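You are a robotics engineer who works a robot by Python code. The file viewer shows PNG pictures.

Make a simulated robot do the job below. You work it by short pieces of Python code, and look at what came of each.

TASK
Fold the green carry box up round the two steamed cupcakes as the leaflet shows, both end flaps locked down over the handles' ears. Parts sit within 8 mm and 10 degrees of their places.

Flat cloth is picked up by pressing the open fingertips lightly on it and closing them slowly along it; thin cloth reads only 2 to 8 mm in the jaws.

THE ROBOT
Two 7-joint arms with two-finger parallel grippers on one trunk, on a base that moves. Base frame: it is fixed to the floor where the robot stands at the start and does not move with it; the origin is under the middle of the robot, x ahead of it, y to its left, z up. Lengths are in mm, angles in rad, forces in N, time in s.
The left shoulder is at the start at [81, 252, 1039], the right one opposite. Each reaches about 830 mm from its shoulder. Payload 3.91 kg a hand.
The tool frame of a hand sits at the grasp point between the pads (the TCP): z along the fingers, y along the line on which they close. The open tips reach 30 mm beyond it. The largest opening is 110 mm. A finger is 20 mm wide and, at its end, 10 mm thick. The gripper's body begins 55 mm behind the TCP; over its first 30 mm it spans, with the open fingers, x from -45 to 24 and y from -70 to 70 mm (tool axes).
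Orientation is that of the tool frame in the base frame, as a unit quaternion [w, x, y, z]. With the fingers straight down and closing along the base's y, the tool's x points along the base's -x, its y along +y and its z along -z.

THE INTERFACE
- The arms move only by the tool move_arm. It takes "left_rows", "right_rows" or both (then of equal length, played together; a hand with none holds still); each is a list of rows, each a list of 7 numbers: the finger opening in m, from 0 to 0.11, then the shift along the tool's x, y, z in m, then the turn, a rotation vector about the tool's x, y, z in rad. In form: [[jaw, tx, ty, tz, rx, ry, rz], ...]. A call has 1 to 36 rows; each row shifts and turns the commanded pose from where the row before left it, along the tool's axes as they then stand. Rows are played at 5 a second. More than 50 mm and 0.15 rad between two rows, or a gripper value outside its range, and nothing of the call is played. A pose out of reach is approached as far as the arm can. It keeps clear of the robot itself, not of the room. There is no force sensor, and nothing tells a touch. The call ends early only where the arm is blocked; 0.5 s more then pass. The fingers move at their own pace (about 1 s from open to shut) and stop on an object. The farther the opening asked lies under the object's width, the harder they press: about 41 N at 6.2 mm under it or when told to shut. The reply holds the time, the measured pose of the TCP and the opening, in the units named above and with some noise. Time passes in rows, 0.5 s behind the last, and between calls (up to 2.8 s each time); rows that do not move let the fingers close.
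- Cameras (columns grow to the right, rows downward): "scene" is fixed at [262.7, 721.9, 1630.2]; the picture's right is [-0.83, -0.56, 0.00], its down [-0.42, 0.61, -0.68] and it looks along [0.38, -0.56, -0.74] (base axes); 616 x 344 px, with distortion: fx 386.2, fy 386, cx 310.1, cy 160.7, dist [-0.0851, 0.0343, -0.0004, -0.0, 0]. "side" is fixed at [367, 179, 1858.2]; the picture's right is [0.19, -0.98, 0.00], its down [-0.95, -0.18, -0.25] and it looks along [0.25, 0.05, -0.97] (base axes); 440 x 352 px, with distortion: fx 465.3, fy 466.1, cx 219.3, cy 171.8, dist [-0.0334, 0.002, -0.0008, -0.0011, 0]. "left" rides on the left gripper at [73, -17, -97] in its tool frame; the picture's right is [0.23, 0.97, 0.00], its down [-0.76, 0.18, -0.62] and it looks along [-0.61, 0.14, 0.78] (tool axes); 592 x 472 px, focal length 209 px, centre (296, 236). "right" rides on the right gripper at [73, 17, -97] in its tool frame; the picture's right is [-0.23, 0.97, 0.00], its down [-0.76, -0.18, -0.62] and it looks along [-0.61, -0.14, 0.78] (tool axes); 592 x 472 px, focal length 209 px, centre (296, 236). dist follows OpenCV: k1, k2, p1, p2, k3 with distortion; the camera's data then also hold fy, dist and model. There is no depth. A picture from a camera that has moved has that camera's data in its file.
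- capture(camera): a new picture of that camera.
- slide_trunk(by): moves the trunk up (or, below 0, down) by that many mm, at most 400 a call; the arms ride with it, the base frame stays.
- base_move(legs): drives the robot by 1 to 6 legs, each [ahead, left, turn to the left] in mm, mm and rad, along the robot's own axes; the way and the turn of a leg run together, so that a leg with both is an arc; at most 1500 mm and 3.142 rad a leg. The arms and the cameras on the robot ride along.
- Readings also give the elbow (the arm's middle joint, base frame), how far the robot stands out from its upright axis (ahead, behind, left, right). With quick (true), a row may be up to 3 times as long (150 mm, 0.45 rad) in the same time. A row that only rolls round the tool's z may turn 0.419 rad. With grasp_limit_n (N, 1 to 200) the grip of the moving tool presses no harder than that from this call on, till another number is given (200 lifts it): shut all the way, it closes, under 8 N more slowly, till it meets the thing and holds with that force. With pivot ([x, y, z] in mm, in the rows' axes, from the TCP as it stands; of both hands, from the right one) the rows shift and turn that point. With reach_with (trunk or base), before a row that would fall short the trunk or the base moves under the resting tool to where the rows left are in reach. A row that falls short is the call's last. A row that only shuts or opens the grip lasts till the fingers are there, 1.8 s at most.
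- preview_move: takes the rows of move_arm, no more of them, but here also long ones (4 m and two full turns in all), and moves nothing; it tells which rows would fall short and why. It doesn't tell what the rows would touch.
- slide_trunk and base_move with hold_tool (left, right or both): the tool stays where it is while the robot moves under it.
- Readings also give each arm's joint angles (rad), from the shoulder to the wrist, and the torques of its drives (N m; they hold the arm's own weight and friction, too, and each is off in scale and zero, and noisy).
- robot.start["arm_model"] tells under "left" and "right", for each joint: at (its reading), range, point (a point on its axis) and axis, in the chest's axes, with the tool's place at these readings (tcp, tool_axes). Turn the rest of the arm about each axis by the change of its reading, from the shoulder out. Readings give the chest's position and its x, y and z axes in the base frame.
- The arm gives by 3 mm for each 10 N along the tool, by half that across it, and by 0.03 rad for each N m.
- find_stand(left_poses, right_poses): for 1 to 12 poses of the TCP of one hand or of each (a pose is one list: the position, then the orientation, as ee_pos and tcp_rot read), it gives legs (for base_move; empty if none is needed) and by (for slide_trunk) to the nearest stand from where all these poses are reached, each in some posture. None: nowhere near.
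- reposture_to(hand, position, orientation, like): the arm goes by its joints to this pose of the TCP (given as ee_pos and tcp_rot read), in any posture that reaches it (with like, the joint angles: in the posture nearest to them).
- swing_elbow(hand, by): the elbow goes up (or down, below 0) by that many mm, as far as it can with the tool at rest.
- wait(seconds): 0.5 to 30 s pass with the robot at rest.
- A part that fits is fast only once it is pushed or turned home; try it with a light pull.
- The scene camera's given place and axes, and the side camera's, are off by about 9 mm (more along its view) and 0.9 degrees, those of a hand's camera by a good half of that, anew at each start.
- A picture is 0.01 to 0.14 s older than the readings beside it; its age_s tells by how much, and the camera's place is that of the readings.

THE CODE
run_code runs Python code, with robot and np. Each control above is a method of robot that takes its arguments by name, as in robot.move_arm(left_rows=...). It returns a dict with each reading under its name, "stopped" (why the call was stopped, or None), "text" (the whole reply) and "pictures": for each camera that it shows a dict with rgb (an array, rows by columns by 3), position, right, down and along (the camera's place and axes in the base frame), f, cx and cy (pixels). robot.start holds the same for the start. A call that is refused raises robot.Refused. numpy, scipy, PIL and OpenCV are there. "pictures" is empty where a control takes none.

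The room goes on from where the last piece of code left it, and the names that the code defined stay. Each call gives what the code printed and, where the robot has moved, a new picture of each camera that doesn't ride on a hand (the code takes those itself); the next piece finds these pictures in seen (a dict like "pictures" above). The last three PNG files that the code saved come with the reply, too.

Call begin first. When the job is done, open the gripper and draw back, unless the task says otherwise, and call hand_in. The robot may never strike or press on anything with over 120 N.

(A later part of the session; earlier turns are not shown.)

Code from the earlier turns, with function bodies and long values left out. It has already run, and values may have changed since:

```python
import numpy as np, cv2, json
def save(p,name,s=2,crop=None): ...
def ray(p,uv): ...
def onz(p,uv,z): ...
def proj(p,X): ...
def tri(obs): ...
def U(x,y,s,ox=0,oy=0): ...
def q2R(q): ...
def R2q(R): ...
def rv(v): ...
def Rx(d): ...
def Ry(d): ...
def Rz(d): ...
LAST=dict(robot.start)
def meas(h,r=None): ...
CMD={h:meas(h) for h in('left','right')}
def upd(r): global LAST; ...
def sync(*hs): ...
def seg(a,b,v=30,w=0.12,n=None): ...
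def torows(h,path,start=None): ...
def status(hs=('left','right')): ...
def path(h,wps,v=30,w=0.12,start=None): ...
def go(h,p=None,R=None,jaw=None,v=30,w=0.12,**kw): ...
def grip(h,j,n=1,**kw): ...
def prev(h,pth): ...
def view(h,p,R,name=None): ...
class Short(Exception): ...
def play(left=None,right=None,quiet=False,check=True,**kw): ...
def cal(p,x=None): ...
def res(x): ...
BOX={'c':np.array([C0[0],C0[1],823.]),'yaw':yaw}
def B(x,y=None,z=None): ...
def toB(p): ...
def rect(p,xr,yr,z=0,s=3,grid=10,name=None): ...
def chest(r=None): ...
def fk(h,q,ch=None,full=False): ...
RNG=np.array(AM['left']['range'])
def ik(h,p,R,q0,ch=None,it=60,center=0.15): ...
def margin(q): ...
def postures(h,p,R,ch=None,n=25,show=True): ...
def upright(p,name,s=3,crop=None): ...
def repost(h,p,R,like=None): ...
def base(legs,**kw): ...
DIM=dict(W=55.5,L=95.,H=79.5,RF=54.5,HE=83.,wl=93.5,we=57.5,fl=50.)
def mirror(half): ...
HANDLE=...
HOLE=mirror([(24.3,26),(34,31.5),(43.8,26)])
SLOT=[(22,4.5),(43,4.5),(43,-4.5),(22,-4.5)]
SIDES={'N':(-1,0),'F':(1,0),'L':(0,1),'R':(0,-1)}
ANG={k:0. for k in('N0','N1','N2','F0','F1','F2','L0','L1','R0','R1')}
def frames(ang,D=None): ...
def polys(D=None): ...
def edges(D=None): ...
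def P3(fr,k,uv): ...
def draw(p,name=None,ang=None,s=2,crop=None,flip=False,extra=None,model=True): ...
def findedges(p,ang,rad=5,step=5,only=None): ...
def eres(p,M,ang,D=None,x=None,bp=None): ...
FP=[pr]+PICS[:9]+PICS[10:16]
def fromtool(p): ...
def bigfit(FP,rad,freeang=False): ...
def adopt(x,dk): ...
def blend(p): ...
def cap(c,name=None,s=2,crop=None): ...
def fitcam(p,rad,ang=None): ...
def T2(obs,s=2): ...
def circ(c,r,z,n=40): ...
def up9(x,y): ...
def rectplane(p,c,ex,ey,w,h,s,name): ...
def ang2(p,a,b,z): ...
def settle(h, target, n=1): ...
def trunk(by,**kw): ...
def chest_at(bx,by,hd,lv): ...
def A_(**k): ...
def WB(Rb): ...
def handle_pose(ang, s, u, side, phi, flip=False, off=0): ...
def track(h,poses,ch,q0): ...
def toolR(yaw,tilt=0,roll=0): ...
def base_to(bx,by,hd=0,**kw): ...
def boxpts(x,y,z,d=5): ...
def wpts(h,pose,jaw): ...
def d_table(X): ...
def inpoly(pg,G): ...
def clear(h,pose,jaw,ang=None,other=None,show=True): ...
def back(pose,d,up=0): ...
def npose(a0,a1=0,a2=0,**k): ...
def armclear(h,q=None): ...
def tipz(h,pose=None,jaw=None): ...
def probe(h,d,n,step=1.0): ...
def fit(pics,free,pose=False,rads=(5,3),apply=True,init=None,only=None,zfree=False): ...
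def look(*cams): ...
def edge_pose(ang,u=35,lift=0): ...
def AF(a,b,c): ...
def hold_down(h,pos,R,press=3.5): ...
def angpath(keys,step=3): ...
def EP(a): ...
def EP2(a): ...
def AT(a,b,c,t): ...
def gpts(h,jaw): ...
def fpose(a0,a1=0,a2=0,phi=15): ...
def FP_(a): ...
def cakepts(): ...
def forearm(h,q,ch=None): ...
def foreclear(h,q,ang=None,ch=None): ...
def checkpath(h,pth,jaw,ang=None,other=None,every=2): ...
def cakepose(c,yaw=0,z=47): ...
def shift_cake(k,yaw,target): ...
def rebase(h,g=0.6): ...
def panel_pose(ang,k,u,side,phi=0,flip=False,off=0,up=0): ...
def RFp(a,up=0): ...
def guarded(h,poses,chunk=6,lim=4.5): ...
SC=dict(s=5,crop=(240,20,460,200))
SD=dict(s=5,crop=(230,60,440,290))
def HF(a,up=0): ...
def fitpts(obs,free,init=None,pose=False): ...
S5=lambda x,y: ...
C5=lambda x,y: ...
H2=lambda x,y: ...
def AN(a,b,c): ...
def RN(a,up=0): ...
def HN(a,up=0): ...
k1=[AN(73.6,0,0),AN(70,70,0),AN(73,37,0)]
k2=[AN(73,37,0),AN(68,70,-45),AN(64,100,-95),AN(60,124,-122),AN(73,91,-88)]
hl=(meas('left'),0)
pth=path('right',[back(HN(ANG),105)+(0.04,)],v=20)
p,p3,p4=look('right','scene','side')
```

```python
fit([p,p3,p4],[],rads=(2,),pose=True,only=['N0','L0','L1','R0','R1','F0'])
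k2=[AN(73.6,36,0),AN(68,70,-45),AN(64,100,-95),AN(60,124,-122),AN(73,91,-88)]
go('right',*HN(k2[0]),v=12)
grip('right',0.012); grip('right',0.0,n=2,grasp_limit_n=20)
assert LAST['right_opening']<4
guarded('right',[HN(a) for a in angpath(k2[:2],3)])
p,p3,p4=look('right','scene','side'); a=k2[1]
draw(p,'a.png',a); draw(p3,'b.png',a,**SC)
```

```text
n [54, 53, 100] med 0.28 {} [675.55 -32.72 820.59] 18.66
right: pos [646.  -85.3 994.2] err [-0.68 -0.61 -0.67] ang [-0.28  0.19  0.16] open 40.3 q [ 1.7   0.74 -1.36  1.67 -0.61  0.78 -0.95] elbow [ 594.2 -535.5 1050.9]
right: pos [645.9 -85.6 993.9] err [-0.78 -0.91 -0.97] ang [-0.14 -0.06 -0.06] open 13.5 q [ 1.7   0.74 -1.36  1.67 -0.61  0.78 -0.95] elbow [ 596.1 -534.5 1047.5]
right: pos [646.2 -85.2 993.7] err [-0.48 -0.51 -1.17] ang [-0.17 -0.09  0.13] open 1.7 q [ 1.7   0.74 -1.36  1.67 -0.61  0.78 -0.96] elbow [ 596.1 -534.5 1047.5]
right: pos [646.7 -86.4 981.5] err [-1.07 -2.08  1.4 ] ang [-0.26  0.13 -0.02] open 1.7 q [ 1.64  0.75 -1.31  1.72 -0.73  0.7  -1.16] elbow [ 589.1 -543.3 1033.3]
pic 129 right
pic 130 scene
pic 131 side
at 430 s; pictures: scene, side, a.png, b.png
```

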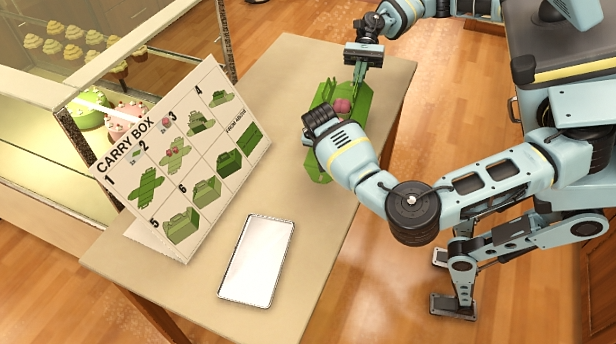

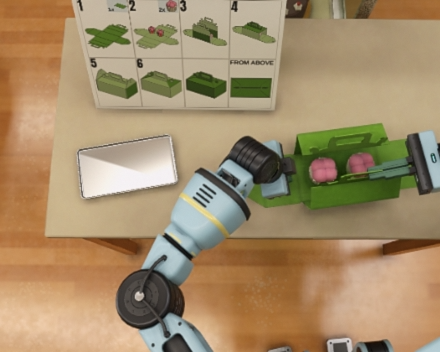

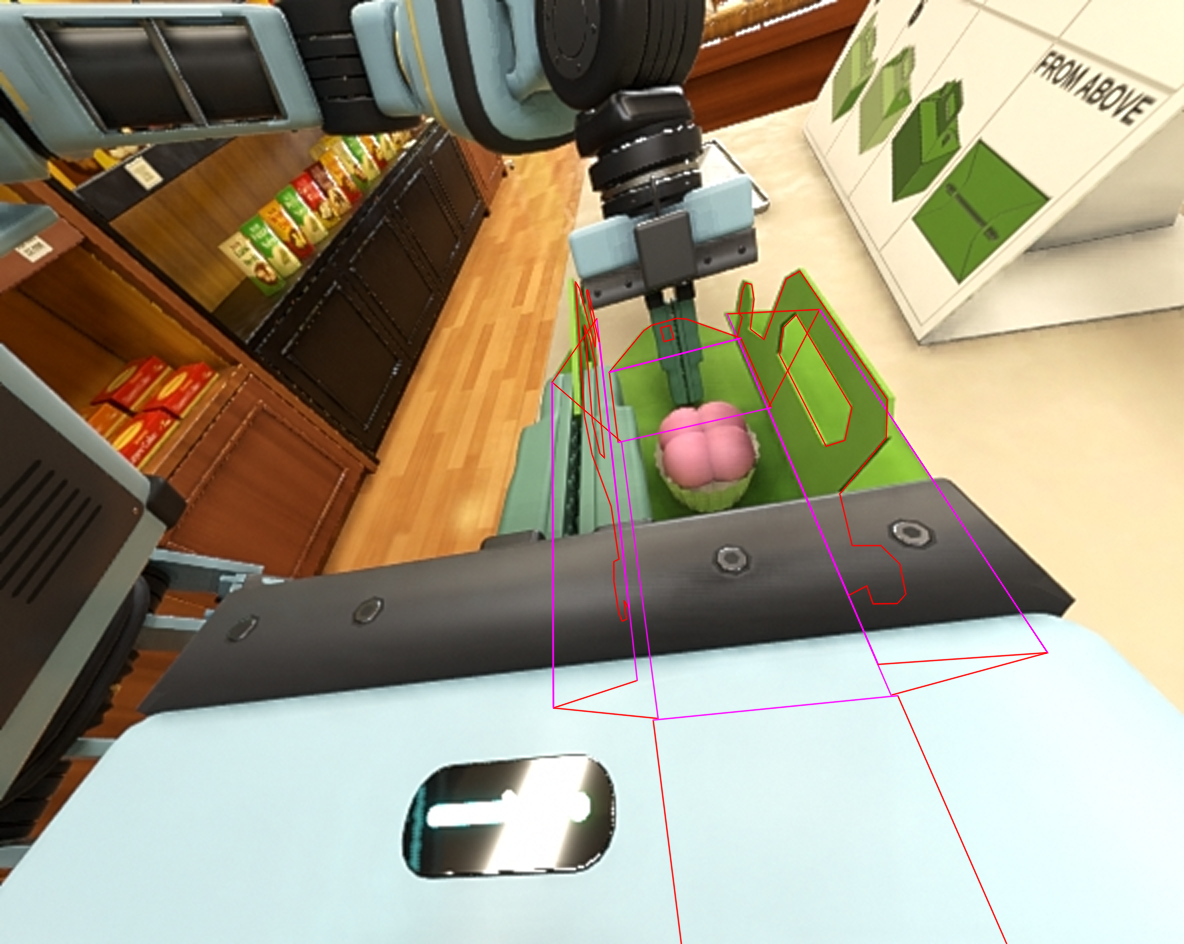

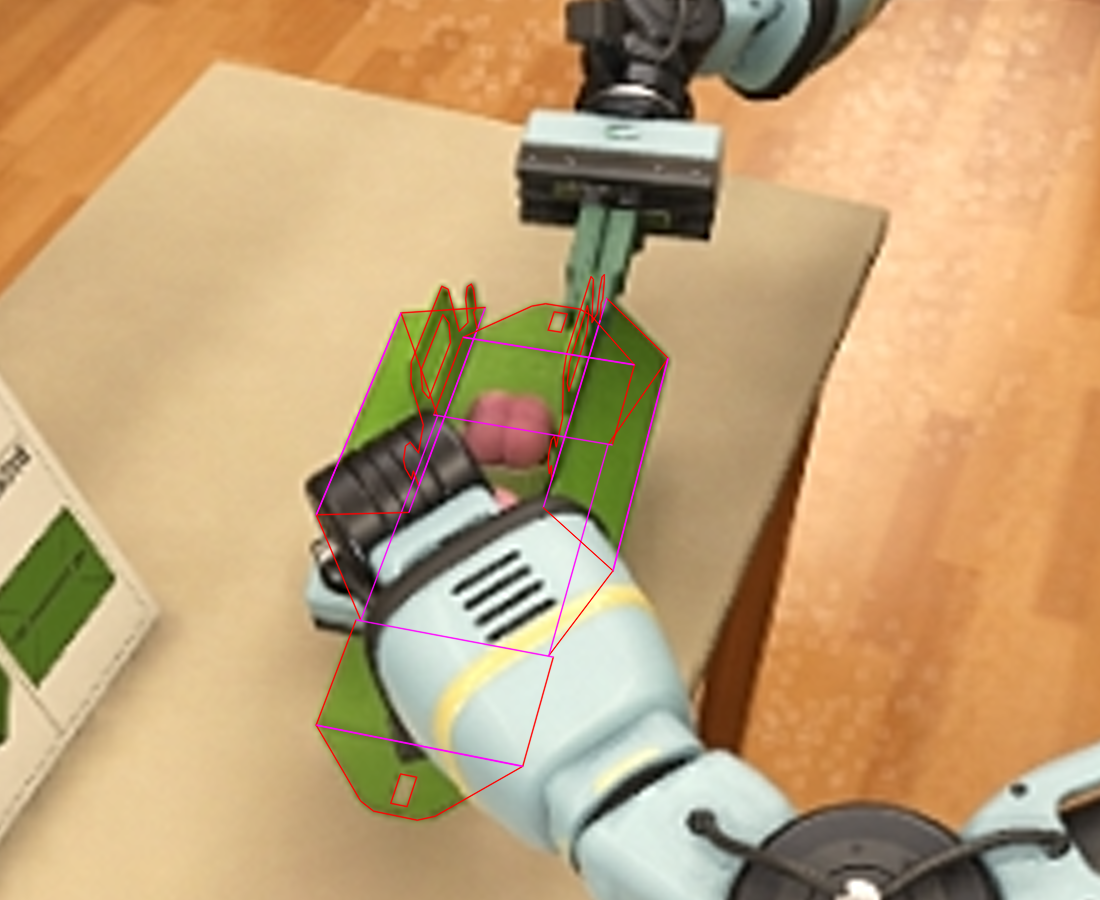

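```python
print(k2[1:4])
status()
import inspect
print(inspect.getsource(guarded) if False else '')
r=guarded('right',[HN(a) for a in angpath(k2[1:4],3)])
print(r)
status()
look('scene','side','right')
```

```text
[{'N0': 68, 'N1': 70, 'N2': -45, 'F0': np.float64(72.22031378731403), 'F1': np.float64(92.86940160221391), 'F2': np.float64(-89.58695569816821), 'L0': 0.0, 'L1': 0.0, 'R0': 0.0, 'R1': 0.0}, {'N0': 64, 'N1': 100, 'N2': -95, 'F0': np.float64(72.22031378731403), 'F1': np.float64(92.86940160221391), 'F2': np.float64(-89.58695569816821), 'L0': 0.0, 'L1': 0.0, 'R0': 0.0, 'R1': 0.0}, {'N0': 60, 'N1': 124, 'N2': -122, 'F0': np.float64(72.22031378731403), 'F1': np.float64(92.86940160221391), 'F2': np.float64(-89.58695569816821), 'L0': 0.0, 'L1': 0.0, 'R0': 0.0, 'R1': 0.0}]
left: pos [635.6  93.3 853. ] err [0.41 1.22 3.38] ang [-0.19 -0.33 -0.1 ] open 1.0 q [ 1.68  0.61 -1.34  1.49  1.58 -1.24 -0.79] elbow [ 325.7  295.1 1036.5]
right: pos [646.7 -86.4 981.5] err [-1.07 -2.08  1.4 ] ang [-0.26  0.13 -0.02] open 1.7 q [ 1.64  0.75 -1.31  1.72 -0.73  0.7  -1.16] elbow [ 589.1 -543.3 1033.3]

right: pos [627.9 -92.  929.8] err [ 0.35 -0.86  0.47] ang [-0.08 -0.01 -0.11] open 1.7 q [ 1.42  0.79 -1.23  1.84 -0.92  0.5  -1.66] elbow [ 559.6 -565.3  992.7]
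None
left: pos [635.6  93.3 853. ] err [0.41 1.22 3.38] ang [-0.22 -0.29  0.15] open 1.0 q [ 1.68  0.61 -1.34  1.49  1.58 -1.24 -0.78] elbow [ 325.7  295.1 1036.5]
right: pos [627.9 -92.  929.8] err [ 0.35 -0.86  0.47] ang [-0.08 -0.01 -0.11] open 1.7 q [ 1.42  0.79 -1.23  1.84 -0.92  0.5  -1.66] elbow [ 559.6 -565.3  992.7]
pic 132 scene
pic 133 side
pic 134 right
at 437 s; pictures: scene, side
```

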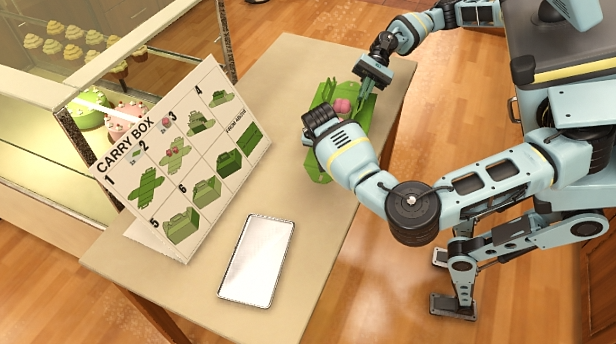

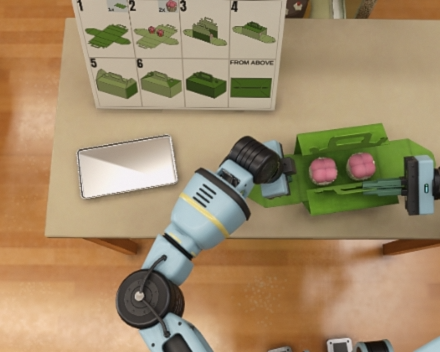

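```python
upd(robot.wait(seconds=1))
r=guarded('right',[HN(a) for a in angpath(k2[3:5],3)])
status()
grip('right',0.012,2)
grip('right',0.04,2)
go('right',*back(CMD['right'],110))
ANG.update(N0=73.6,N1=92,N2=-89)
status()
ps=look('scene','side','right')
print(type(ps))
```

```text
right: pos [651.6 -84.3 959.5] err [-0.36 -1.4  -0.16] ang [-0.11 -0.07 -0.16] open 1.7 q [ 1.54  0.75 -1.26  1.74 -0.84  0.63 -1.42] elbow [ 573.1 -545.4 1013.3]
left: pos [635.7  93.3 853. ] err [0.51 1.22 3.38] ang [-0.04 -0.27  0.06] open 1.0 q [ 1.69  0.61 -1.34  1.49  1.58 -1.24 -0.78] elbow [ 325.7  295.1 1036.5]
right: pos [651.6 -84.3 959.5] err [-0.36 -1.4  -0.16] ang [-0.11 -0.07 -0.16] open 1.7 q [ 1.54  0.75 -1.26  1.74 -0.84  0.63 -1.42] elbow [ 573.1 -545.4 1013.3]
right: pos [649.9 -83.4 958.1] err [-2.06 -0.5  -1.56] ang [-0.11 -0.07 -0.16] open 11.6 q [ 1.54  0.75 -1.25  1.74 -0.83  0.63 -1.43] elbow [ 577.3 -546.6 1011.2]
right: pos [649.7 -83.7 958.4] err [-2.26 -0.8  -1.26] ang [-0.19 -0.12  0.01] open 39.7 q [ 1.54  0.75 -1.25  1.74 -0.84  0.63 -1.42] elbow [ 575.1 -544.7 1014. ]
right: pos [ 677.3 -185.1  986.4] err [-2.13  0.67 -0.88] ang [-0.15 -0.04  0.06] open 39.7 q [ 1.49  0.98 -1.12  1.77 -0.68  0.83 -1.53] elbow [ 547.6 -614.6 1031.1]
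left: pos [635.7  93.4 853. ] err [0.51 1.32 3.38] ang [-0.22 -0.18 -0.13] open 1.0 q [ 1.68  0.61 -1.34  1.49  1.58 -1.24 -0.78] elbow [ 325.7  295.1 1036.5]
right: pos [ 677.3 -185.1  986.4] err [-2.13  0.67 -0.88] ang [-0.15 -0.04  0.06] open 39.7 q [ 1.49  0.98 -1.12  1.77 -0.68  0.83 -1.53] elbow [ 547.6 -614.6 1031.1]
pic 135 scene
pic 136 side
pic 137 right
<class 'list'>
at 445 s; pictures: scene, side
```

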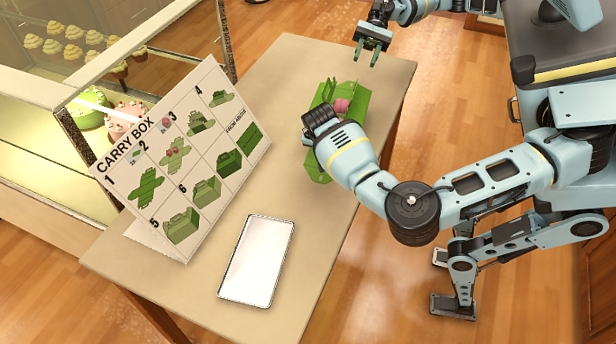

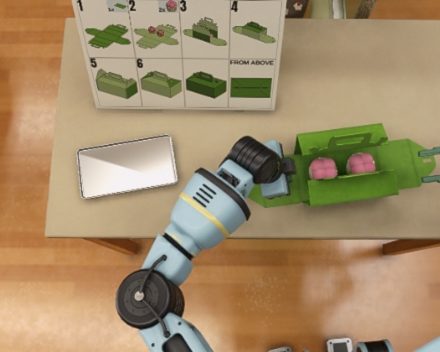

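```python
import inspect
print(DIM)
print(ANG)
print(BOX)
draw(ps[2],'r.png',ANG,s=2)
draw(ps[1],'sd.png',ANG,**SD)
draw(ps[0],'sc.png',ANG,**SC)
```

```text
{'W': 55.5, 'L': 95.0, 'H': np.float64(81.00823883795847), 'RF': 54.5, 'HE': np.float64(83.66180231826051), 'wl': np.float64(94.51988778648985), 'we': np.float64(58.18957654699184), 'fl': np.float64(50.505528942676705)}
{'N0': 73.6, 'N1': 92, 'N2': -89, 'F0': np.float64(72.22031378731403), 'F1': np.float64(92.86940160221391), 'F2': np.float64(-89.58695569816821), 'L0': 0.0, 'L1': 0.0, 'R0': 0.0, 'R1': 0.0}
{'c': array([675.55, -32.72, 820.59]), 'yaw': np.float64(18.657890622454893)}
at 445 s; pictures: r.png, sd.png, sc.png
```

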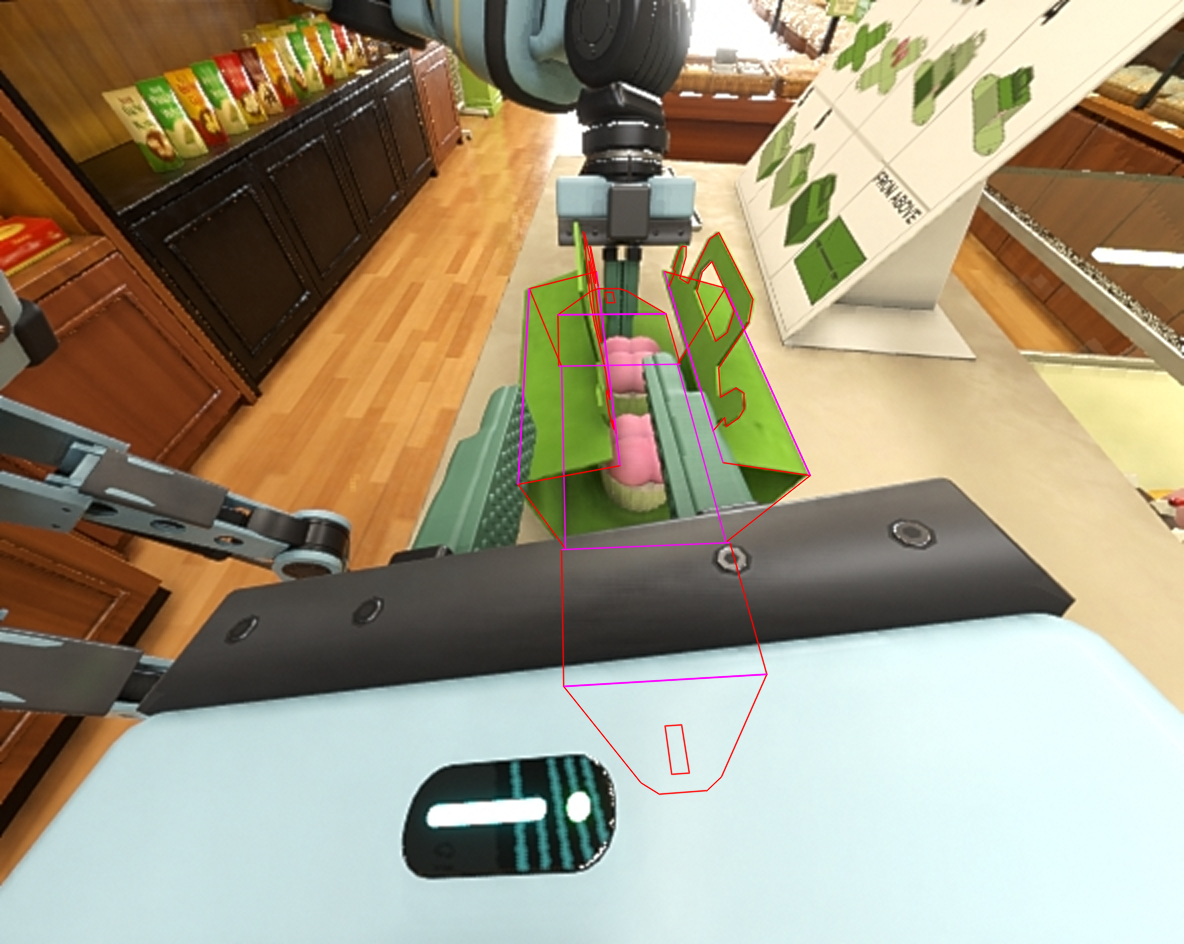

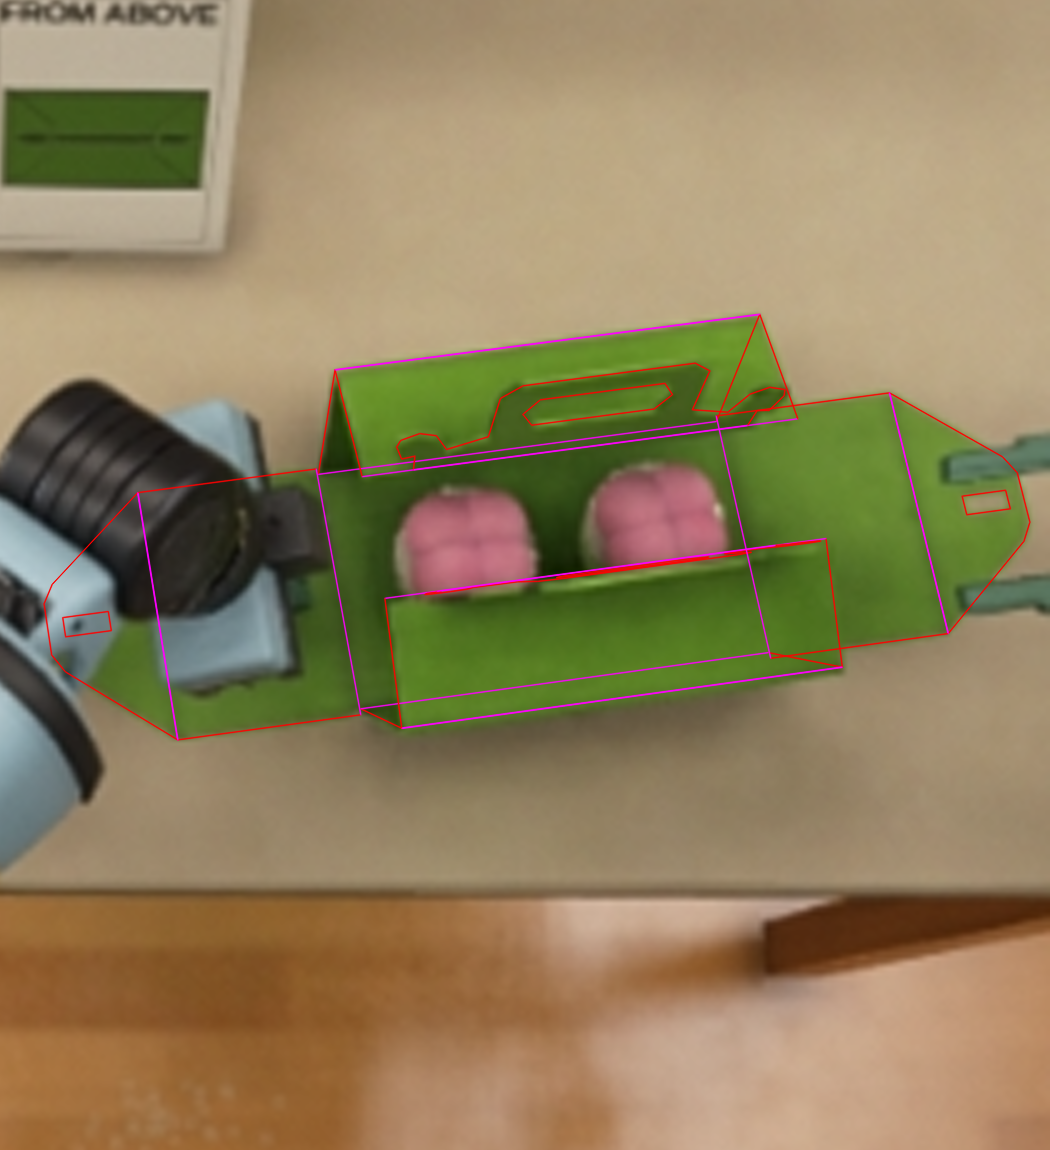

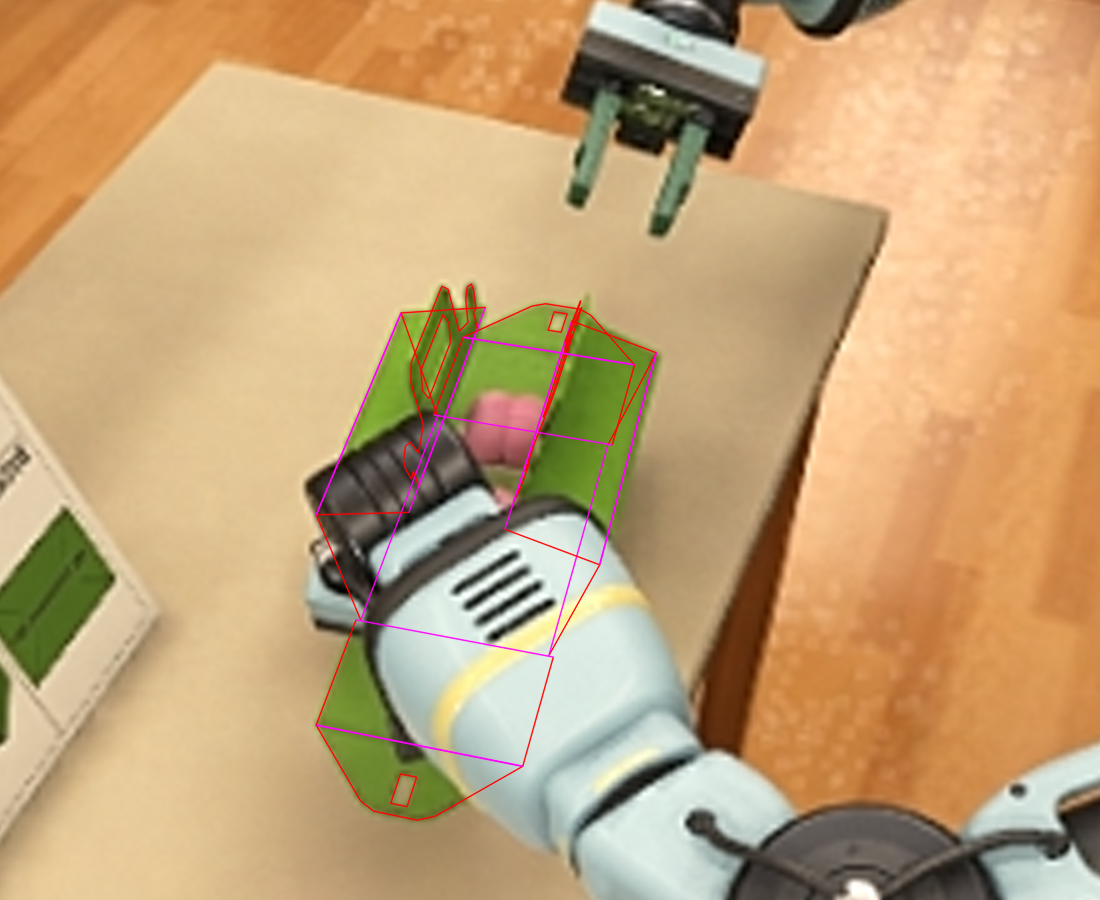

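```python
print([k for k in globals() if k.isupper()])
res=fit(ps,['N0','N1','N2'])
print(ANG)
```

```text
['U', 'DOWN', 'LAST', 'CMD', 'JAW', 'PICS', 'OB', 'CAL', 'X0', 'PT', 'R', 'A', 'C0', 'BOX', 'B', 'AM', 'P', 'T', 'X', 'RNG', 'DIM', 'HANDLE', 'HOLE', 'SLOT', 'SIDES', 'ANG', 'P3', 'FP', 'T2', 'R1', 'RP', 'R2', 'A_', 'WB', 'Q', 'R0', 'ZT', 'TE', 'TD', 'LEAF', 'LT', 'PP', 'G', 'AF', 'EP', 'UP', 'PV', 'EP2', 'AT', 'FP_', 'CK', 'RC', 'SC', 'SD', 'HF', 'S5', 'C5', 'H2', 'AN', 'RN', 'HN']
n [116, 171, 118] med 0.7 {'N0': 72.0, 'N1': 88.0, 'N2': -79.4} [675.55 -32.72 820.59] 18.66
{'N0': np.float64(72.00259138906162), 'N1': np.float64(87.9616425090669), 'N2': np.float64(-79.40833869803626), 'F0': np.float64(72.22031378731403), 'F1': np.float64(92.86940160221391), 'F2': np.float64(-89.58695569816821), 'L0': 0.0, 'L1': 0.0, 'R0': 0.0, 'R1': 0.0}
at 445 s; pictures: none, as the robot has not moved
```

```python
print(HANDLE); print(HOLE); print(SLOT); print(SIDES)
draw(ps[2],'r.png',ANG,s=5,crop=(240,90,430,290))
from PIL import Image
im=Image.fromarray(ps[2]['rgb']).crop((240,90,430,290)).resize((950,1000),Image.LANCZOS); im.save('r0.png')
draw(ps[1],'sd.png',ANG,**SD)
```

```text
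[(0, 72.5), (11.5, 73.5), (10.5, 79), (21, 82.5), (26, 81.5), (29.5, 74), (26, 66.5), (13.5, 60.3), (19.5, 43.5), (49, 43.5), (56.5, 35.5), (56.5, -35.5), (49, -43.5), (19.5, -43.5), (13.5, -60.3), (26, -66.5), (29.5, -74), (26, -81.5), (21, -82.5), (10.5, -79), (11.5, -73.5), (0, -72.5)]
[(24.3, 26), (34, 31.5), (43.8, 26), (43.8, -26), (34, -31.5), (24.3, -26)]
[(22, 4.5), (43, 4.5), (43, -4.5), (22, -4.5)]
{'N': (-1, 0), 'F': (1, 0), 'L': (0, 1), 'R': (0, -1)}
at 445 s; pictures: r.png, r0.png, sd.png
```

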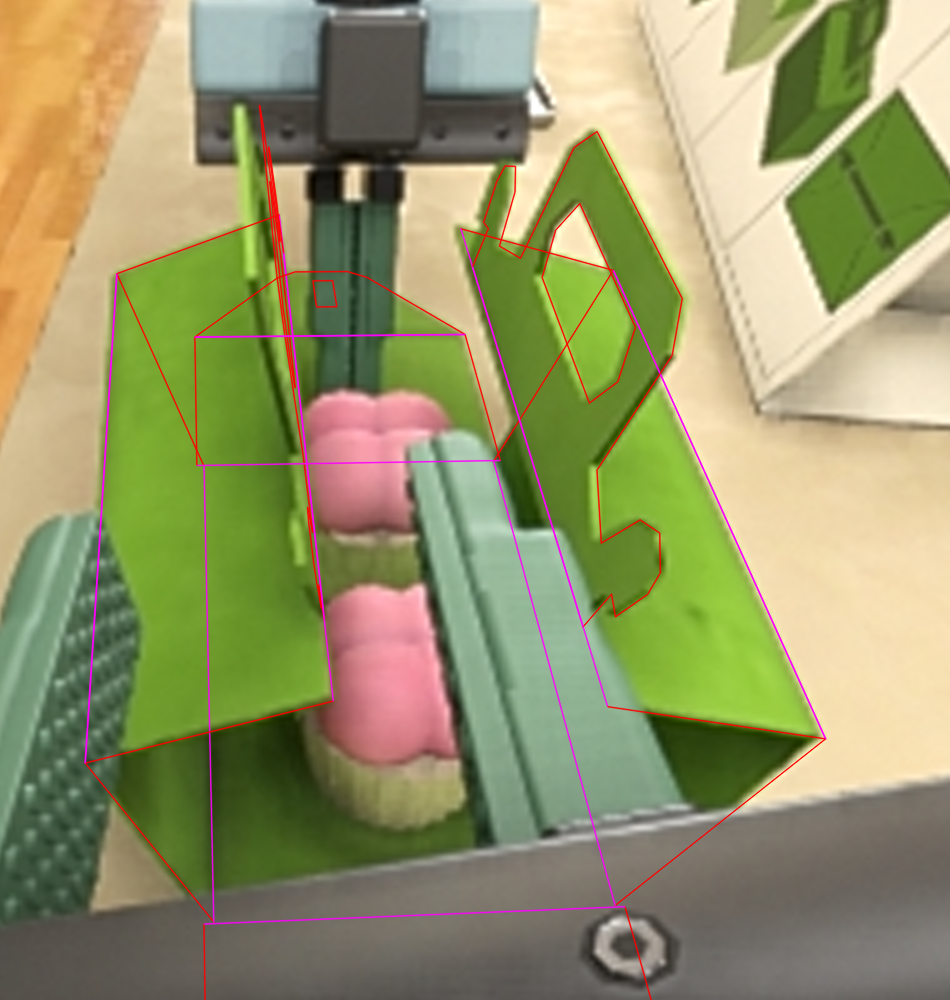

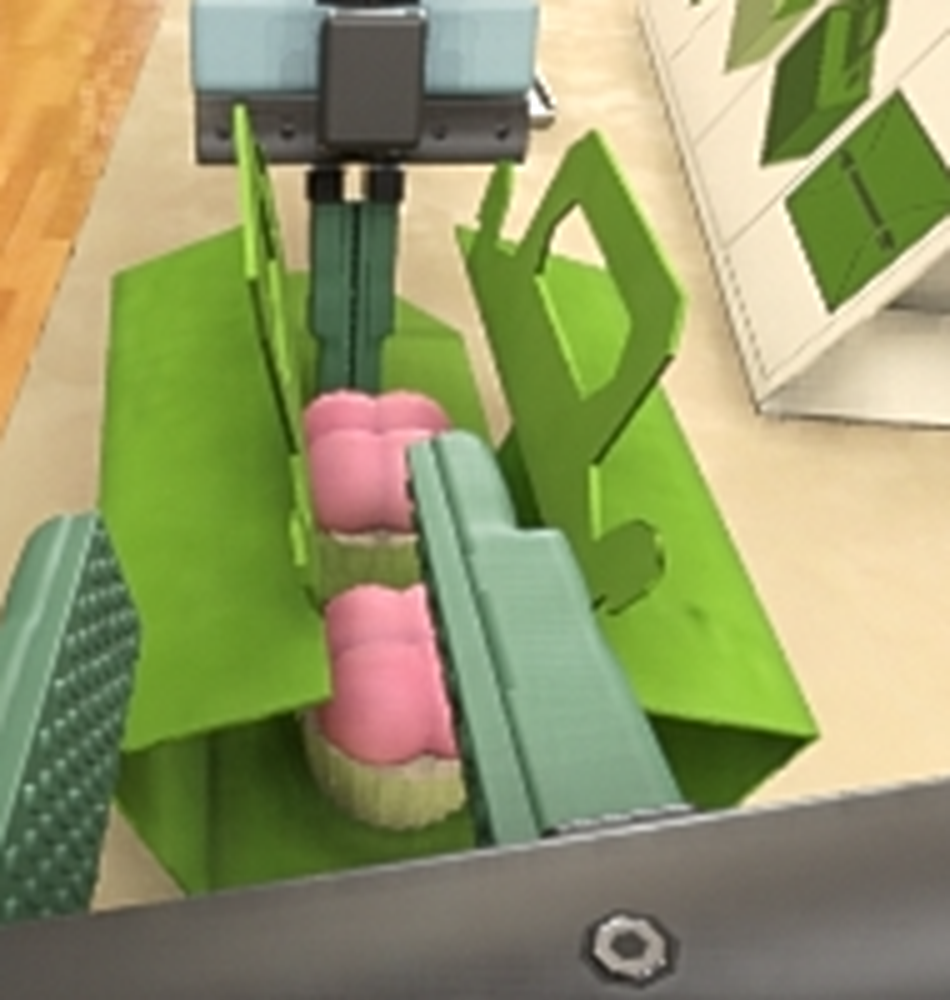

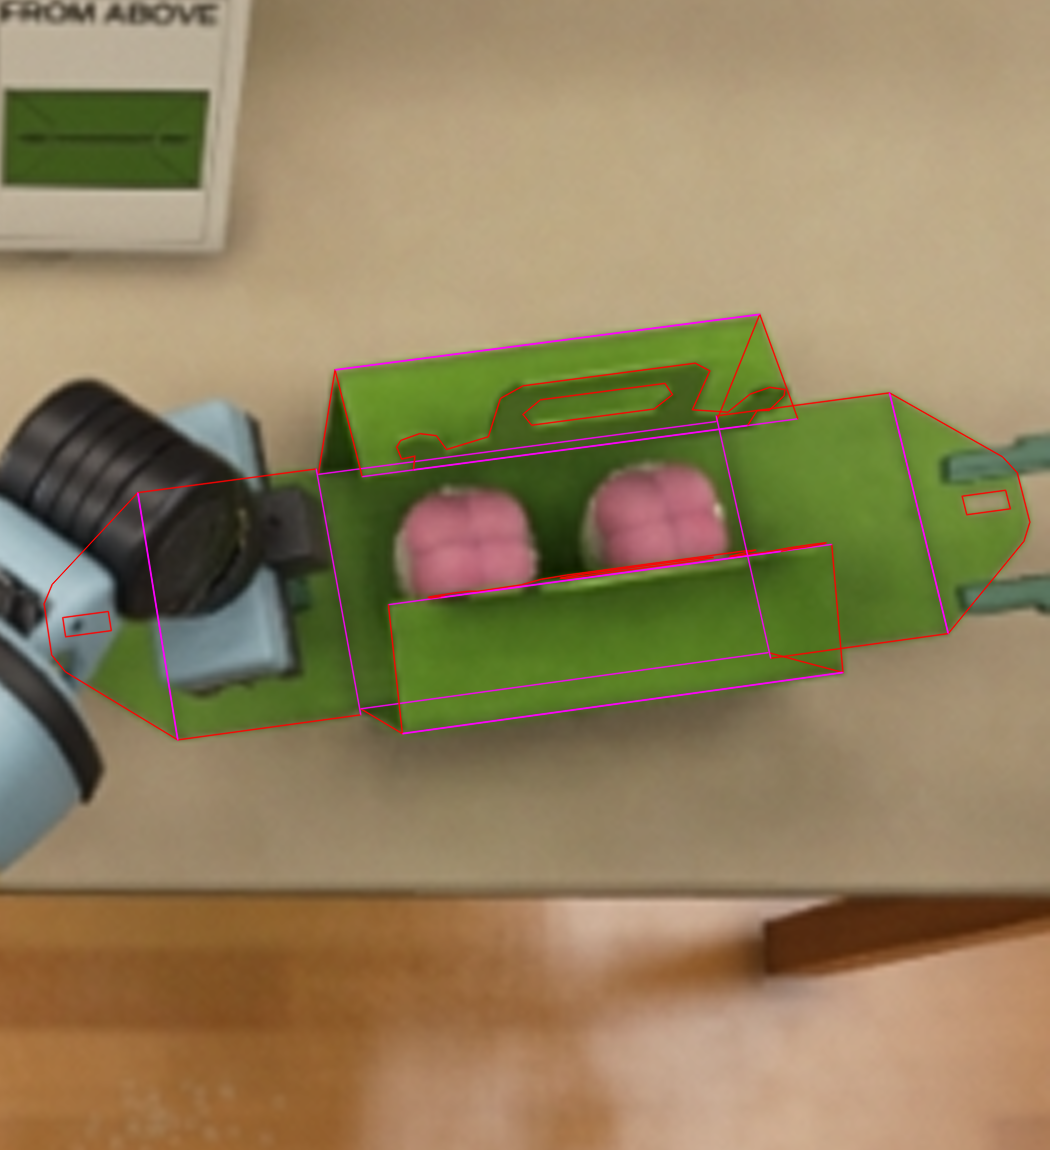

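```python
ANG.update(N0=72.3,N1=92.0,N2=-90.0)
RL=lambda p: toolR(90,-(90-p))
RR=lambda p: toolR(-90,-(90-p))
Rb=WB(np.eye(3))
print(np.round(Rb.T@RL(40),2)); print(np.round(Rb.T@RR(40),2))
print(toB(meas('left')[0]),toB(meas('right')[0]))
for nm,p,R in [('L low',B(0,235,35),RL(35)),('L hold',B(0,10,128),RL(45)),('L lock',B(0,85,122),RL(50))]:
    print(nm); postures('left',p,R)
for nm,p,R in [('R low',B(0,-235,35),RR(35)),('R hold',B(0,-10,128),RR(45)),('R lock',B(0,-85,122),RR(50))]:
    print(nm); postures('right',p,R)
print(RNG)
print(frames(ANG).keys())
print(FP, FP_)
```

```text
215, 194]],

       [[230, 170,  91],
        [230, 169,  90],
        [228, 165,  87],
        ...,
        [226, 216, 195],
        [227, 217, 195],
        [227, 216, 194]],

       ...,

       [[126, 141, 139],
        [127, 142, 139],
        [128, 143, 140],
        ...,
        [ 55,  50,  44],
        [ 53,  49,  41],
        [ 50,  44,  36]],

       [[127, 141, 139],
        [127, 143, 140],
        [126, 142, 138],
        ...,
        [114, 112, 106],
        [109, 106, 100],
        [ 81,  77,  70]],

       [[130, 145, 143],
        [126, 142, 139],
        [126, 142, 138],
        ...,
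        [219, 220, 217],
        [210, 211, 207],
        [207, 206, 202]]], shape=(472, 592, 3), dtype=uint8), 'cam': 'left', 'tool': (array([ 471.2,  220.5, 1070.5]), array([[ 0.64,  0.77, -0.  ],
       [ 0.77, -0.64,  0.  ],
       [-0.  , -0.  , -1.  ]])), 'id': 10}, {'position': array([ 524.7,   28.6, 1071.3]), 'right': array([-0.39,  0.92, -0.02]), 'down': array([0.66, 0.3 , 0.69]), 'along': array([ 0.64,  0.26, -0.73]), 'f': 208.9, 'cx': 296.0, 'cy': 236.0, 'age_s': 0.03, 'rgb': array([[[191, 173, 135],
        [191, 174, 136],
        [190, 172, 136],
        ...,
        [216, 162,  95],
        [215, 159,  93],
        [214, 158,  92]],

       [[191, 174, 135],
        [192, 174, 137],
        [192, 174, 137],
        ...,
        [218, 163,  97],
        [217, 161,  96],
        [217, 160,  95]],

       [[192, 174, 137],
        [191, 173, 136],
        [192, 173, 137],
        ...,
        [220, 166, 100],
        [221, 165, 100],
        [220, 164,  99]],

       ...,

       [[ 75,  92,  91],
        [ 74,  91,  90],
        [ 75,  92,  90],
        ...,
        [ 46,  32,  16],
        [ 47,  33,  16],
        [ 35,  22,   6]],

       [[ 74,  92,  90],
        [ 75,  92,  91],
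        [ 75,  91,  90],
        ...,
        [ 42,  29,  15],
        [ 45,  29,  13],
        [ 43,  27,   9]],

       [[ 75,  94,  91],
        [ 76,  94,  91],
        [ 74,  90,  89],
        ...,
        [ 30,  19,   8],
        [ 41,  26,  11],
        [ 49,  32,  14]]], shape=(472, 592, 3), dtype=uint8), 'cam': 'left', 'tool': (array([600.9,  58.2, 980.4]), array([[-0.98, -0.18,  0.08],
       [-0.18,  0.98,  0.02],
       [-0.09,  0.  , -1.  ]])), 'id': 11}, {'position': array([ 613.8,   70. , 1051.1]), 'right': array([ 0.6 ,  0.8 , -0.02]), 'down': array([ 0.59, -0.42,  0.69]), 'along': array([ 0.54, -0.42, -0.73]), 'f': 208.9, 'cx': 296.0, 'cy': 236.0, 'age_s': 0.023, 'rgb': array([[[106, 139,  51],
        [108, 141,  52],
        [108, 140,  51],
        ...,
        [194, 178, 144],
        [195, 178, 145],
        [195, 176, 144]],

       [[105, 138,  50],
        [106, 140,  52],
        [107, 141,  52],
        ...,
        [196, 179, 145],
        [196, 179, 145],
        [195, 177, 144]],

       [[105, 140,  51],
        [106, 140,  53],
        [105, 139,  51],
        ...,
        [195, 178, 144],
        [195, 178, 145],
        [195, 178, 145]],

       ...,

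       [[105, 122, 122],
        [104, 121, 121],
        [104, 121, 121],
        ...,
        [111,  74,  39],
        [110,  74,  39],
        [110,  74,  40]],

       [[106, 123, 123],
        [105, 123, 122],
        [105, 122, 122],
        ...,
        [111,  73,  40],
        [111,  74,  41],
        [110,  73,  39]],

       [[106, 123, 124],
        [105, 122, 121],
        [106, 123, 122],
        ...,
        [112,  73,  41],
        [111,  73,  41],
        [111,  74,  40]]], shape=(472, 592, 3), dtype=uint8), 'cam': 'left', 'tool': (array([679.4,  18.8, 960.9]), array([[-0.64,  0.77,  0.05],
       [ 0.76,  0.64, -0.07],
       [-0.09, -0.  , -1.  ]])), 'id': 12}, {'position': array([ 688.3,   72.9, 1048.3]), 'right': array([ 0.99, -0.12,  0.01]), 'down': array([-0.1 , -0.77,  0.62]), 'along': array([-0.07, -0.62, -0.78]), 'f': 208.9, 'cx': 296.0, 'cy': 236.0, 'age_s': 0.034, 'rgb': array([[[181, 111,  51],
        [179, 109,  50],
        [179, 108,  49],
        ...,
        [194, 177, 142],
        [193, 177, 141],
        [193, 176, 140]],

       [[181, 114,  53],
        [181, 113,  52],
        [180, 110,  51],
        ...,
        [191, 175, 140],
        [191, 175, 139],
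        [192, 175, 139]],

       [[181, 115,  53],
        [181, 113,  52],
        [180, 111,  51],
        ...,
        [192, 175, 140],
        [191, 174, 139],
        [191, 174, 139]],

       ...,

       [[137, 158, 159],
        [137, 158, 158],
        [135, 158, 158],
        ...,
        [122,  68,  35],
        [122,  67,  33],
        [120,  66,  31]],

       [[136, 157, 158],
        [137, 159, 159],
        [136, 160, 159],
        ...,
        [120,  67,  35],
        [123,  68,  35],
        [121,  66,  32]],

       [[137, 158, 159],
        [136, 158, 159],
        [136, 158, 158],
        ...,
        [120,  67,  37],
        [123,  68,  36],
        [122,  68,  33]]], shape=(472, 592, 3), dtype=uint8), 'cam': 'left', 'tool': (array([680.5,  -1.4, 950.6]), array([[ 0.34,  0.94,  0.  ],
       [ 0.94, -0.34, -0.  ],
       [ 0.  ,  0.  , -1.  ]])), 'id': 13}, {'position': array([ 628.9,  -34. , 1025.4]), 'right': array([-0.38,  0.92, -0.06]), 'down': array([0.53, 0.28, 0.8 ]), 'along': array([ 0.76,  0.28, -0.59]), 'f': 208.9, 'cx': 296.0, 'cy': 236.0, 'age_s': 0.033, 'rgb': array([[[145, 189,  72],
        [145, 190,  72],
        [145, 190,  72],
        ...,
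        [120, 155,  57],
        [122, 158,  59],
        [121, 157,  58]],

       [[145, 189,  71],
        [144, 189,  71],
        [144, 189,  71],
        ...,
        [122, 157,  59],
        [121, 157,  58],
        [120, 156,  57]],

       [[145, 189,  71],
        [143, 188,  70],
        [144, 189,  71],
        ...,
        [122, 157,  59],
        [121, 157,  59],
        [121, 158,  59]],

       ...,

       [[ 80,  98,  84],
        [ 80,  99,  85],
        [ 80,  98,  85],
        ...,
        [ 42,  23,   6],
        [ 38,  20,   3],
        [ 35,  18,   1]],

       [[ 79,  97,  84],
        [ 79,  98,  85],
        [ 79,  98,  84],
        ...,
        [ 37,  18,   2],
        [ 38,  19,   3],
        [ 38,  20,   4]],

       [[ 80,  97,  85],
        [ 79,  97,  84],
        [ 81,  99,  85],
        ...,
        [ 37,  18,   3],
        [ 38,  19,   4],
        [ 37,  18,   2]]], shape=(472, 592, 3), dtype=uint8), 'cam': 'left', 'tool': (array([719.5,  -0.8, 950.5]), array([[-0.95, -0.17,  0.26],
       [-0.17,  0.99,  0.04],
       [-0.26, -0.01, -0.96]])), 'id': 14}, {'position': array([ 494.3,    5.8, 1054.2]), 'right': array([0.12, 0.99, 0.02]), 'down': array([ 0.83, -0.11,  0.55]), 'along': array([ 0.55, -0.05, -0.83]), 'f': 208.9, 'cx': 296.0, 'cy': 236.0, 'age_s': 0.041, 'rgb': array([[[184, 113,  50],
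        [184, 113,  51],
        [184, 115,  52],
        ...,
        [225, 175, 116],
        [225, 175, 116],
        [224, 173, 115]],

       [[185, 116,  52],
        [184, 114,  51],
        [184, 115,  52],
        ...,
        [227, 177, 119],
        [227, 177, 118],
        [226, 175, 116]],

       [[184, 115,  51],
        [186, 116,  53],
        [184, 115,  52],
        ...,
        [225, 175, 117],
        [223, 171, 113],
        [221, 168, 110]],

       ...,

       [[ 83, 100,  96],
        [ 83,  99,  95],
        [ 84,  99,  96],
        ...,
        [140, 146,  93],
        [142, 147,  94],
        [142, 148,  95]],

       [[ 83, 100,  95],
        [ 84, 101,  97],
        [ 84, 100,  96],
        ...,
        [142, 147,  94],
        [142, 147,  94],
        [142, 147,  94]],

       [[ 83, 100,  96],
        [ 84, 101,  97],
        [ 83,  99,  95],
        ...,
        [141, 147,  93],
        [142, 148,  94],
        [143, 146,  94]]], shape=(472, 592, 3), dtype=uint8), 'cam': 'left', 'tool': (array([560.1,   0.6, 950.2]), array([[-0.94,  0.34, -0.08],
       [ 0.34,  0.94,  0.02],
       [ 0.09, -0.  , -1.  ]])), 'id': 15}] <function FP_ at 0x7fc7b55a00e0>
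at 445 s; pictures: none, as the robot has not moved
```

```python
print(np.round(Rb.T@RL(40),2)); print(np.round(Rb.T@RR(40),2))
print(toB(meas('left')[0]),toB(meas('right')[0]))
for nm,p,R in [('L low',B(0,235,35),RL(35)),('L hold',B(0,10,128),RL(45)),('L lock',B(0,85,122),RL(50))]:
    print(nm); postures('left',p,R)
for nm,p,R in [('R low',B(0,-235,35),RR(35)),('R hold',B(0,-10,128),RR(45)),('R lock',B(0,-85,122),RR(50))]:
    print(nm); postures('right',p,R)
print(RNG)
print(frames(ANG).keys())
```

```text
[[-0.   -1.   -0.  ]
 [-0.64  0.   -0.77]
 [ 0.77  0.   -0.64]]
[[ 0.    1.    0.  ]
 [ 0.64 -0.    0.77]
 [ 0.77  0.   -0.64]]
[  2.59 132.24  32.41] [ -47.1  -144.93  165.81]
L low
[ 1.87  0.87 -1.82  1.32 -0.51  0.98 -1.67] margin 0.75 elbow [ 265.78  346.66 1083.31]
[ 1.17  0.65 -0.55  1.32 -1.38  1.46 -1.3 ] margin 0.55 elbow [246.37 291.75 938.92]
[ 1.12  0.56 -0.37  1.32  1.62 -1.57  1.85] margin 0.44 elbow [252.73 270.47 918.45]
[ 2.13 -0.24  2.29  1.32 -1.38 -1.77  0.48] margin 0.17 elbow [ 453.27  103.72 1141.18]
[-0.96  2.4   0.74  1.32  0.02  0.91 -2.  ] margin 0.16 elbow [ 301.48  330.74 1146.76]
[ 2.13 -0.24  2.27  1.32  1.78  1.78 -2.66] margin 0.16 elbow [ 453.55  102.32 1139.36]
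L hold
[ 1.56  0.38 -0.97  1.49 -1.59  1.28 -0.68] margin 0.73 elbow [364.3  237.41 997.71]
[ 1.92  0.49 -1.53  1.49  1.97 -0.91  2.38] margin 0.62 elbow [ 369.91  271.08 1094.45]
[ 2.24  0.43 -2.02  1.49 -0.65  0.66 -1.04] margin 0.54 elbow [ 379.87  257.22 1180.98]
[ 1.36  0.19 -0.6   1.49  1.26 -1.57  2.41] margin 0.44 elbow [365.28 179.23 941.73]
[ 1.21 -0.27 -0.03  1.49  0.65 -1.99  2.11] margin 0.01 elbow [378.15  40.06 915.3 ]
L lock
[ 1.56  0.53 -0.96  1.54 -1.54  1.36 -0.74] margin 0.65 elbow [ 333.55  276.58 1007.51]
[ 2.2   0.6  -1.93  1.54 -0.85  0.82 -0.98] margin 0.64 elbow [ 342.56  298.55 1165.26]
[ 1.73  0.61 -1.24  1.54  1.77 -1.18  2.38] margin 0.62 elbow [ 332.85  296.4  1052.38]
[ 1.4   0.4  -0.67  1.54  1.4  -1.57  2.38] margin 0.44 elbow [338.08 240.17 962.02]
[-0.95  2.54  1.22  1.54  2.29 -0.82  2.16] margin 0.03 elbow [ 342.44  298.74 1164.68]
R low
[ 1.87  0.9  -1.81  1.34 -0.51  0.97 -1.66] margin 0.75 elbow [ 580.96 -583.9  1084.16]
[ 1.15  0.68 -0.52  1.34 -1.38  1.46 -1.3 ] margin 0.55 elbow [ 531.49 -551.81  937.84]
[ 1.1   0.59 -0.36  1.34  1.64 -1.56  1.86] margin 0.45 elbow [ 524.17 -531.93  918.18]
[-0.94  2.38  0.72  1.34  0.03  0.9  -2.01] margin 0.19 elbow [ 600.53 -548.36 1149.29]
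[ 2.14 -0.22  2.29  1.34 -1.38 -1.77  0.47] margin 0.18 elbow [ 584.82 -272.38 1142.38]
[ 2.13 -0.22  2.27  1.34  1.77  1.78 -2.67] margin 0.18 elbow [ 584.03 -270.77 1140.49]
R hold
[ 1.54  0.4  -0.95  1.52 -1.6   1.28 -0.67] margin 0.72 elbow [ 593.98 -436.42  994.96]
[ 1.93  0.52 -1.55  1.52  1.98 -0.9   2.39] margin 0.61 elbow [ 620.1  -460.5  1097.68]
[ 2.25  0.46 -2.03  1.52 -0.66  0.65 -1.02] margin 0.54 elbow [ 619.37 -443.54 1181.58]
[ 1.35  0.21 -0.58  1.52  1.26 -1.57  2.42] margin 0.44 elbow [ 559.72 -389.42  939.45]
R lock
[ 1.54  0.56 -0.94  1.57 -1.55  1.36 -0.73] margin 0.64 elbow [ 592.99 -486.48 1005.39]
[ 2.2   0.63 -1.93  1.57 -0.87  0.81 -0.96] margin 0.64 elbow [ 614.09 -499.52 1164.3 ]
[ 1.74  0.64 -1.24  1.57  1.78 -1.17  2.39] margin 0.62 elbow [ 605.48 -503.79 1054.84]
[ 1.39  0.42 -0.66  1.57  1.4  -1.57  2.39] margin 0.44 elbow [ 575.25 -455.59  961.25]
[-0.93  2.51  1.2   1.57  2.29 -0.81  2.17] margin 0.05 elbow [ 614.   -498.45 1167.38]
[[-1.15  2.97]
 [-0.4   2.57]
 [-2.57  2.57]
 [ 0.03  2.51]
 [-2.86  2.86]
 [-2.01  2.01]
 [-3.    3.  ]]
dict_keys(['N0', 'N1', 'N2', 'F0', 'F1', 'F2', 'L0', 'L1', 'R0', 'R1'])
at 445 s; pictures: none, as the robot has not moved
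```

```python
go('left',*back(CMD['left'],40))
p0,R0_=CMD['left']
go('left',B(-20,200,210),R0_)
status()
qL=np.array(LAST['left']['q']) if isinstance(LAST.get('left',None),dict) and 'q' in LAST['left'] else None
print(list(LAST.keys()))
```

```text
left: pos [628.5 106.7 887.9] err [-1.28 -1.4   2.03] ang [ 0.11 -0.07  0.1 ] open 1.0 q [ 1.74  0.66 -1.33  1.53  1.63 -1.29 -0.78] elbow [ 319.8  307.2 1053.6]
left: pos [ 592.   149.8 1029.2] err [-0.62 -0.57 -1.39] ang [-0.09  0.04 -0.01] open 1.0 q [ 1.94  0.79 -1.21  1.64  1.81 -1.53 -0.72] elbow [ 290.8  336.6 1116.9]
left: pos [ 592.   149.8 1029.2] err [-0.62 -0.57 -1.39] ang [-0.09  0.04 -0.01] open 1.0 q [ 1.94  0.79 -1.21  1.64  1.81 -1.53 -0.72] elbow [ 290.8  336.6 1116.9]
right: pos [ 677.4 -184.7  986.4] err [-2.03  1.07 -0.88] ang [-0.02 -0.04 -0.03] open 39.7 q [ 1.49  0.98 -1.12  1.77 -0.68  0.83 -1.53] elbow [ 547.6 -614.6 1031.1]
['stopped', 'text', 't', 'left_ee_pos', 'left_tcp_rot', 'left_opening', 'left_joint angles', 'left_joint torques', 'left_elbow', 'right_ee_pos', 'right_tcp_rot', 'right_opening', 'right_joint angles', 'right_joint torques', 'right_elbow', "left joints allow a turn about the tool's z of", 'trunk travel left (down, up)', 'robot x, y, heading', 'stands out', 'chest position', 'chest axes', 'pictures']
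at 448 s; pictures: scene, side
```

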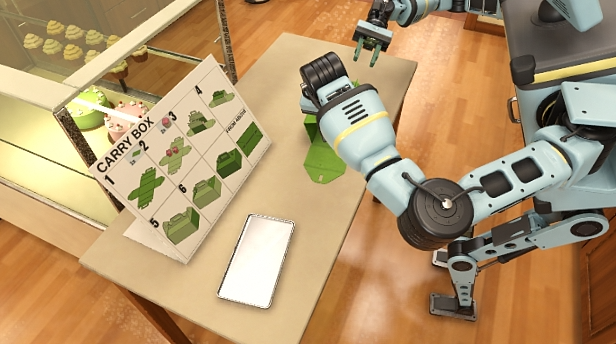

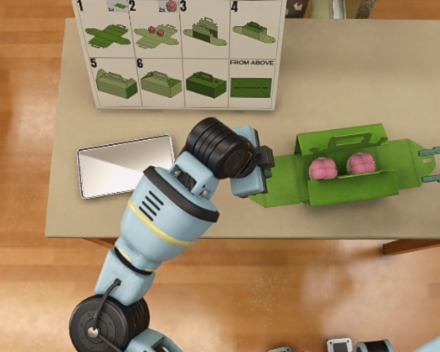

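```python
qof=lambda h: np.array(LAST[h+'_joint angles'])
print(LAST["left joints allow a turn about the tool's z of"])
p0,R0_=CMD['left']
from scipy.spatial.transform import Rotation as Rot
def rollR(R,deg): return R@Rot.from_euler('z',deg,degrees=True).as_matrix()
for sg in (1,-1):
    poses=[(p0,rollR(R0_,sg*a)) for a in range(0,181,15)]
    poses+= [(p0,RL(50)),(B(0,235,120),RL(40)),(B(0,235,35),RL(35)),(B(0,200,100),RL(35)),(B(0,120,140),RL(40)),(B(0,85,122),RL(50)),(B(0,10,128),RL(45)),(B(0,10,190),RL(45))]
    try:
        out=track('left',poses,chest(),qof('left'))
        print(sg,type(out)); print(np.round(np.array(out if not isinstance(out,tuple) else out[0]),2))
    except Exception as e: print(sg,e)
print(np.round(Rb.T@rollR(R0_,180),2))
```

```text
[2.269, -3.84]
1 <class 'tuple'>
0.0
-1 <class 'tuple'>
0.51
[[ 0.   -1.    0.  ]
 [-0.91 -0.   -0.42]
 [ 0.42  0.   -0.91]]
at 448 s; pictures: none, as the robot has not moved
```

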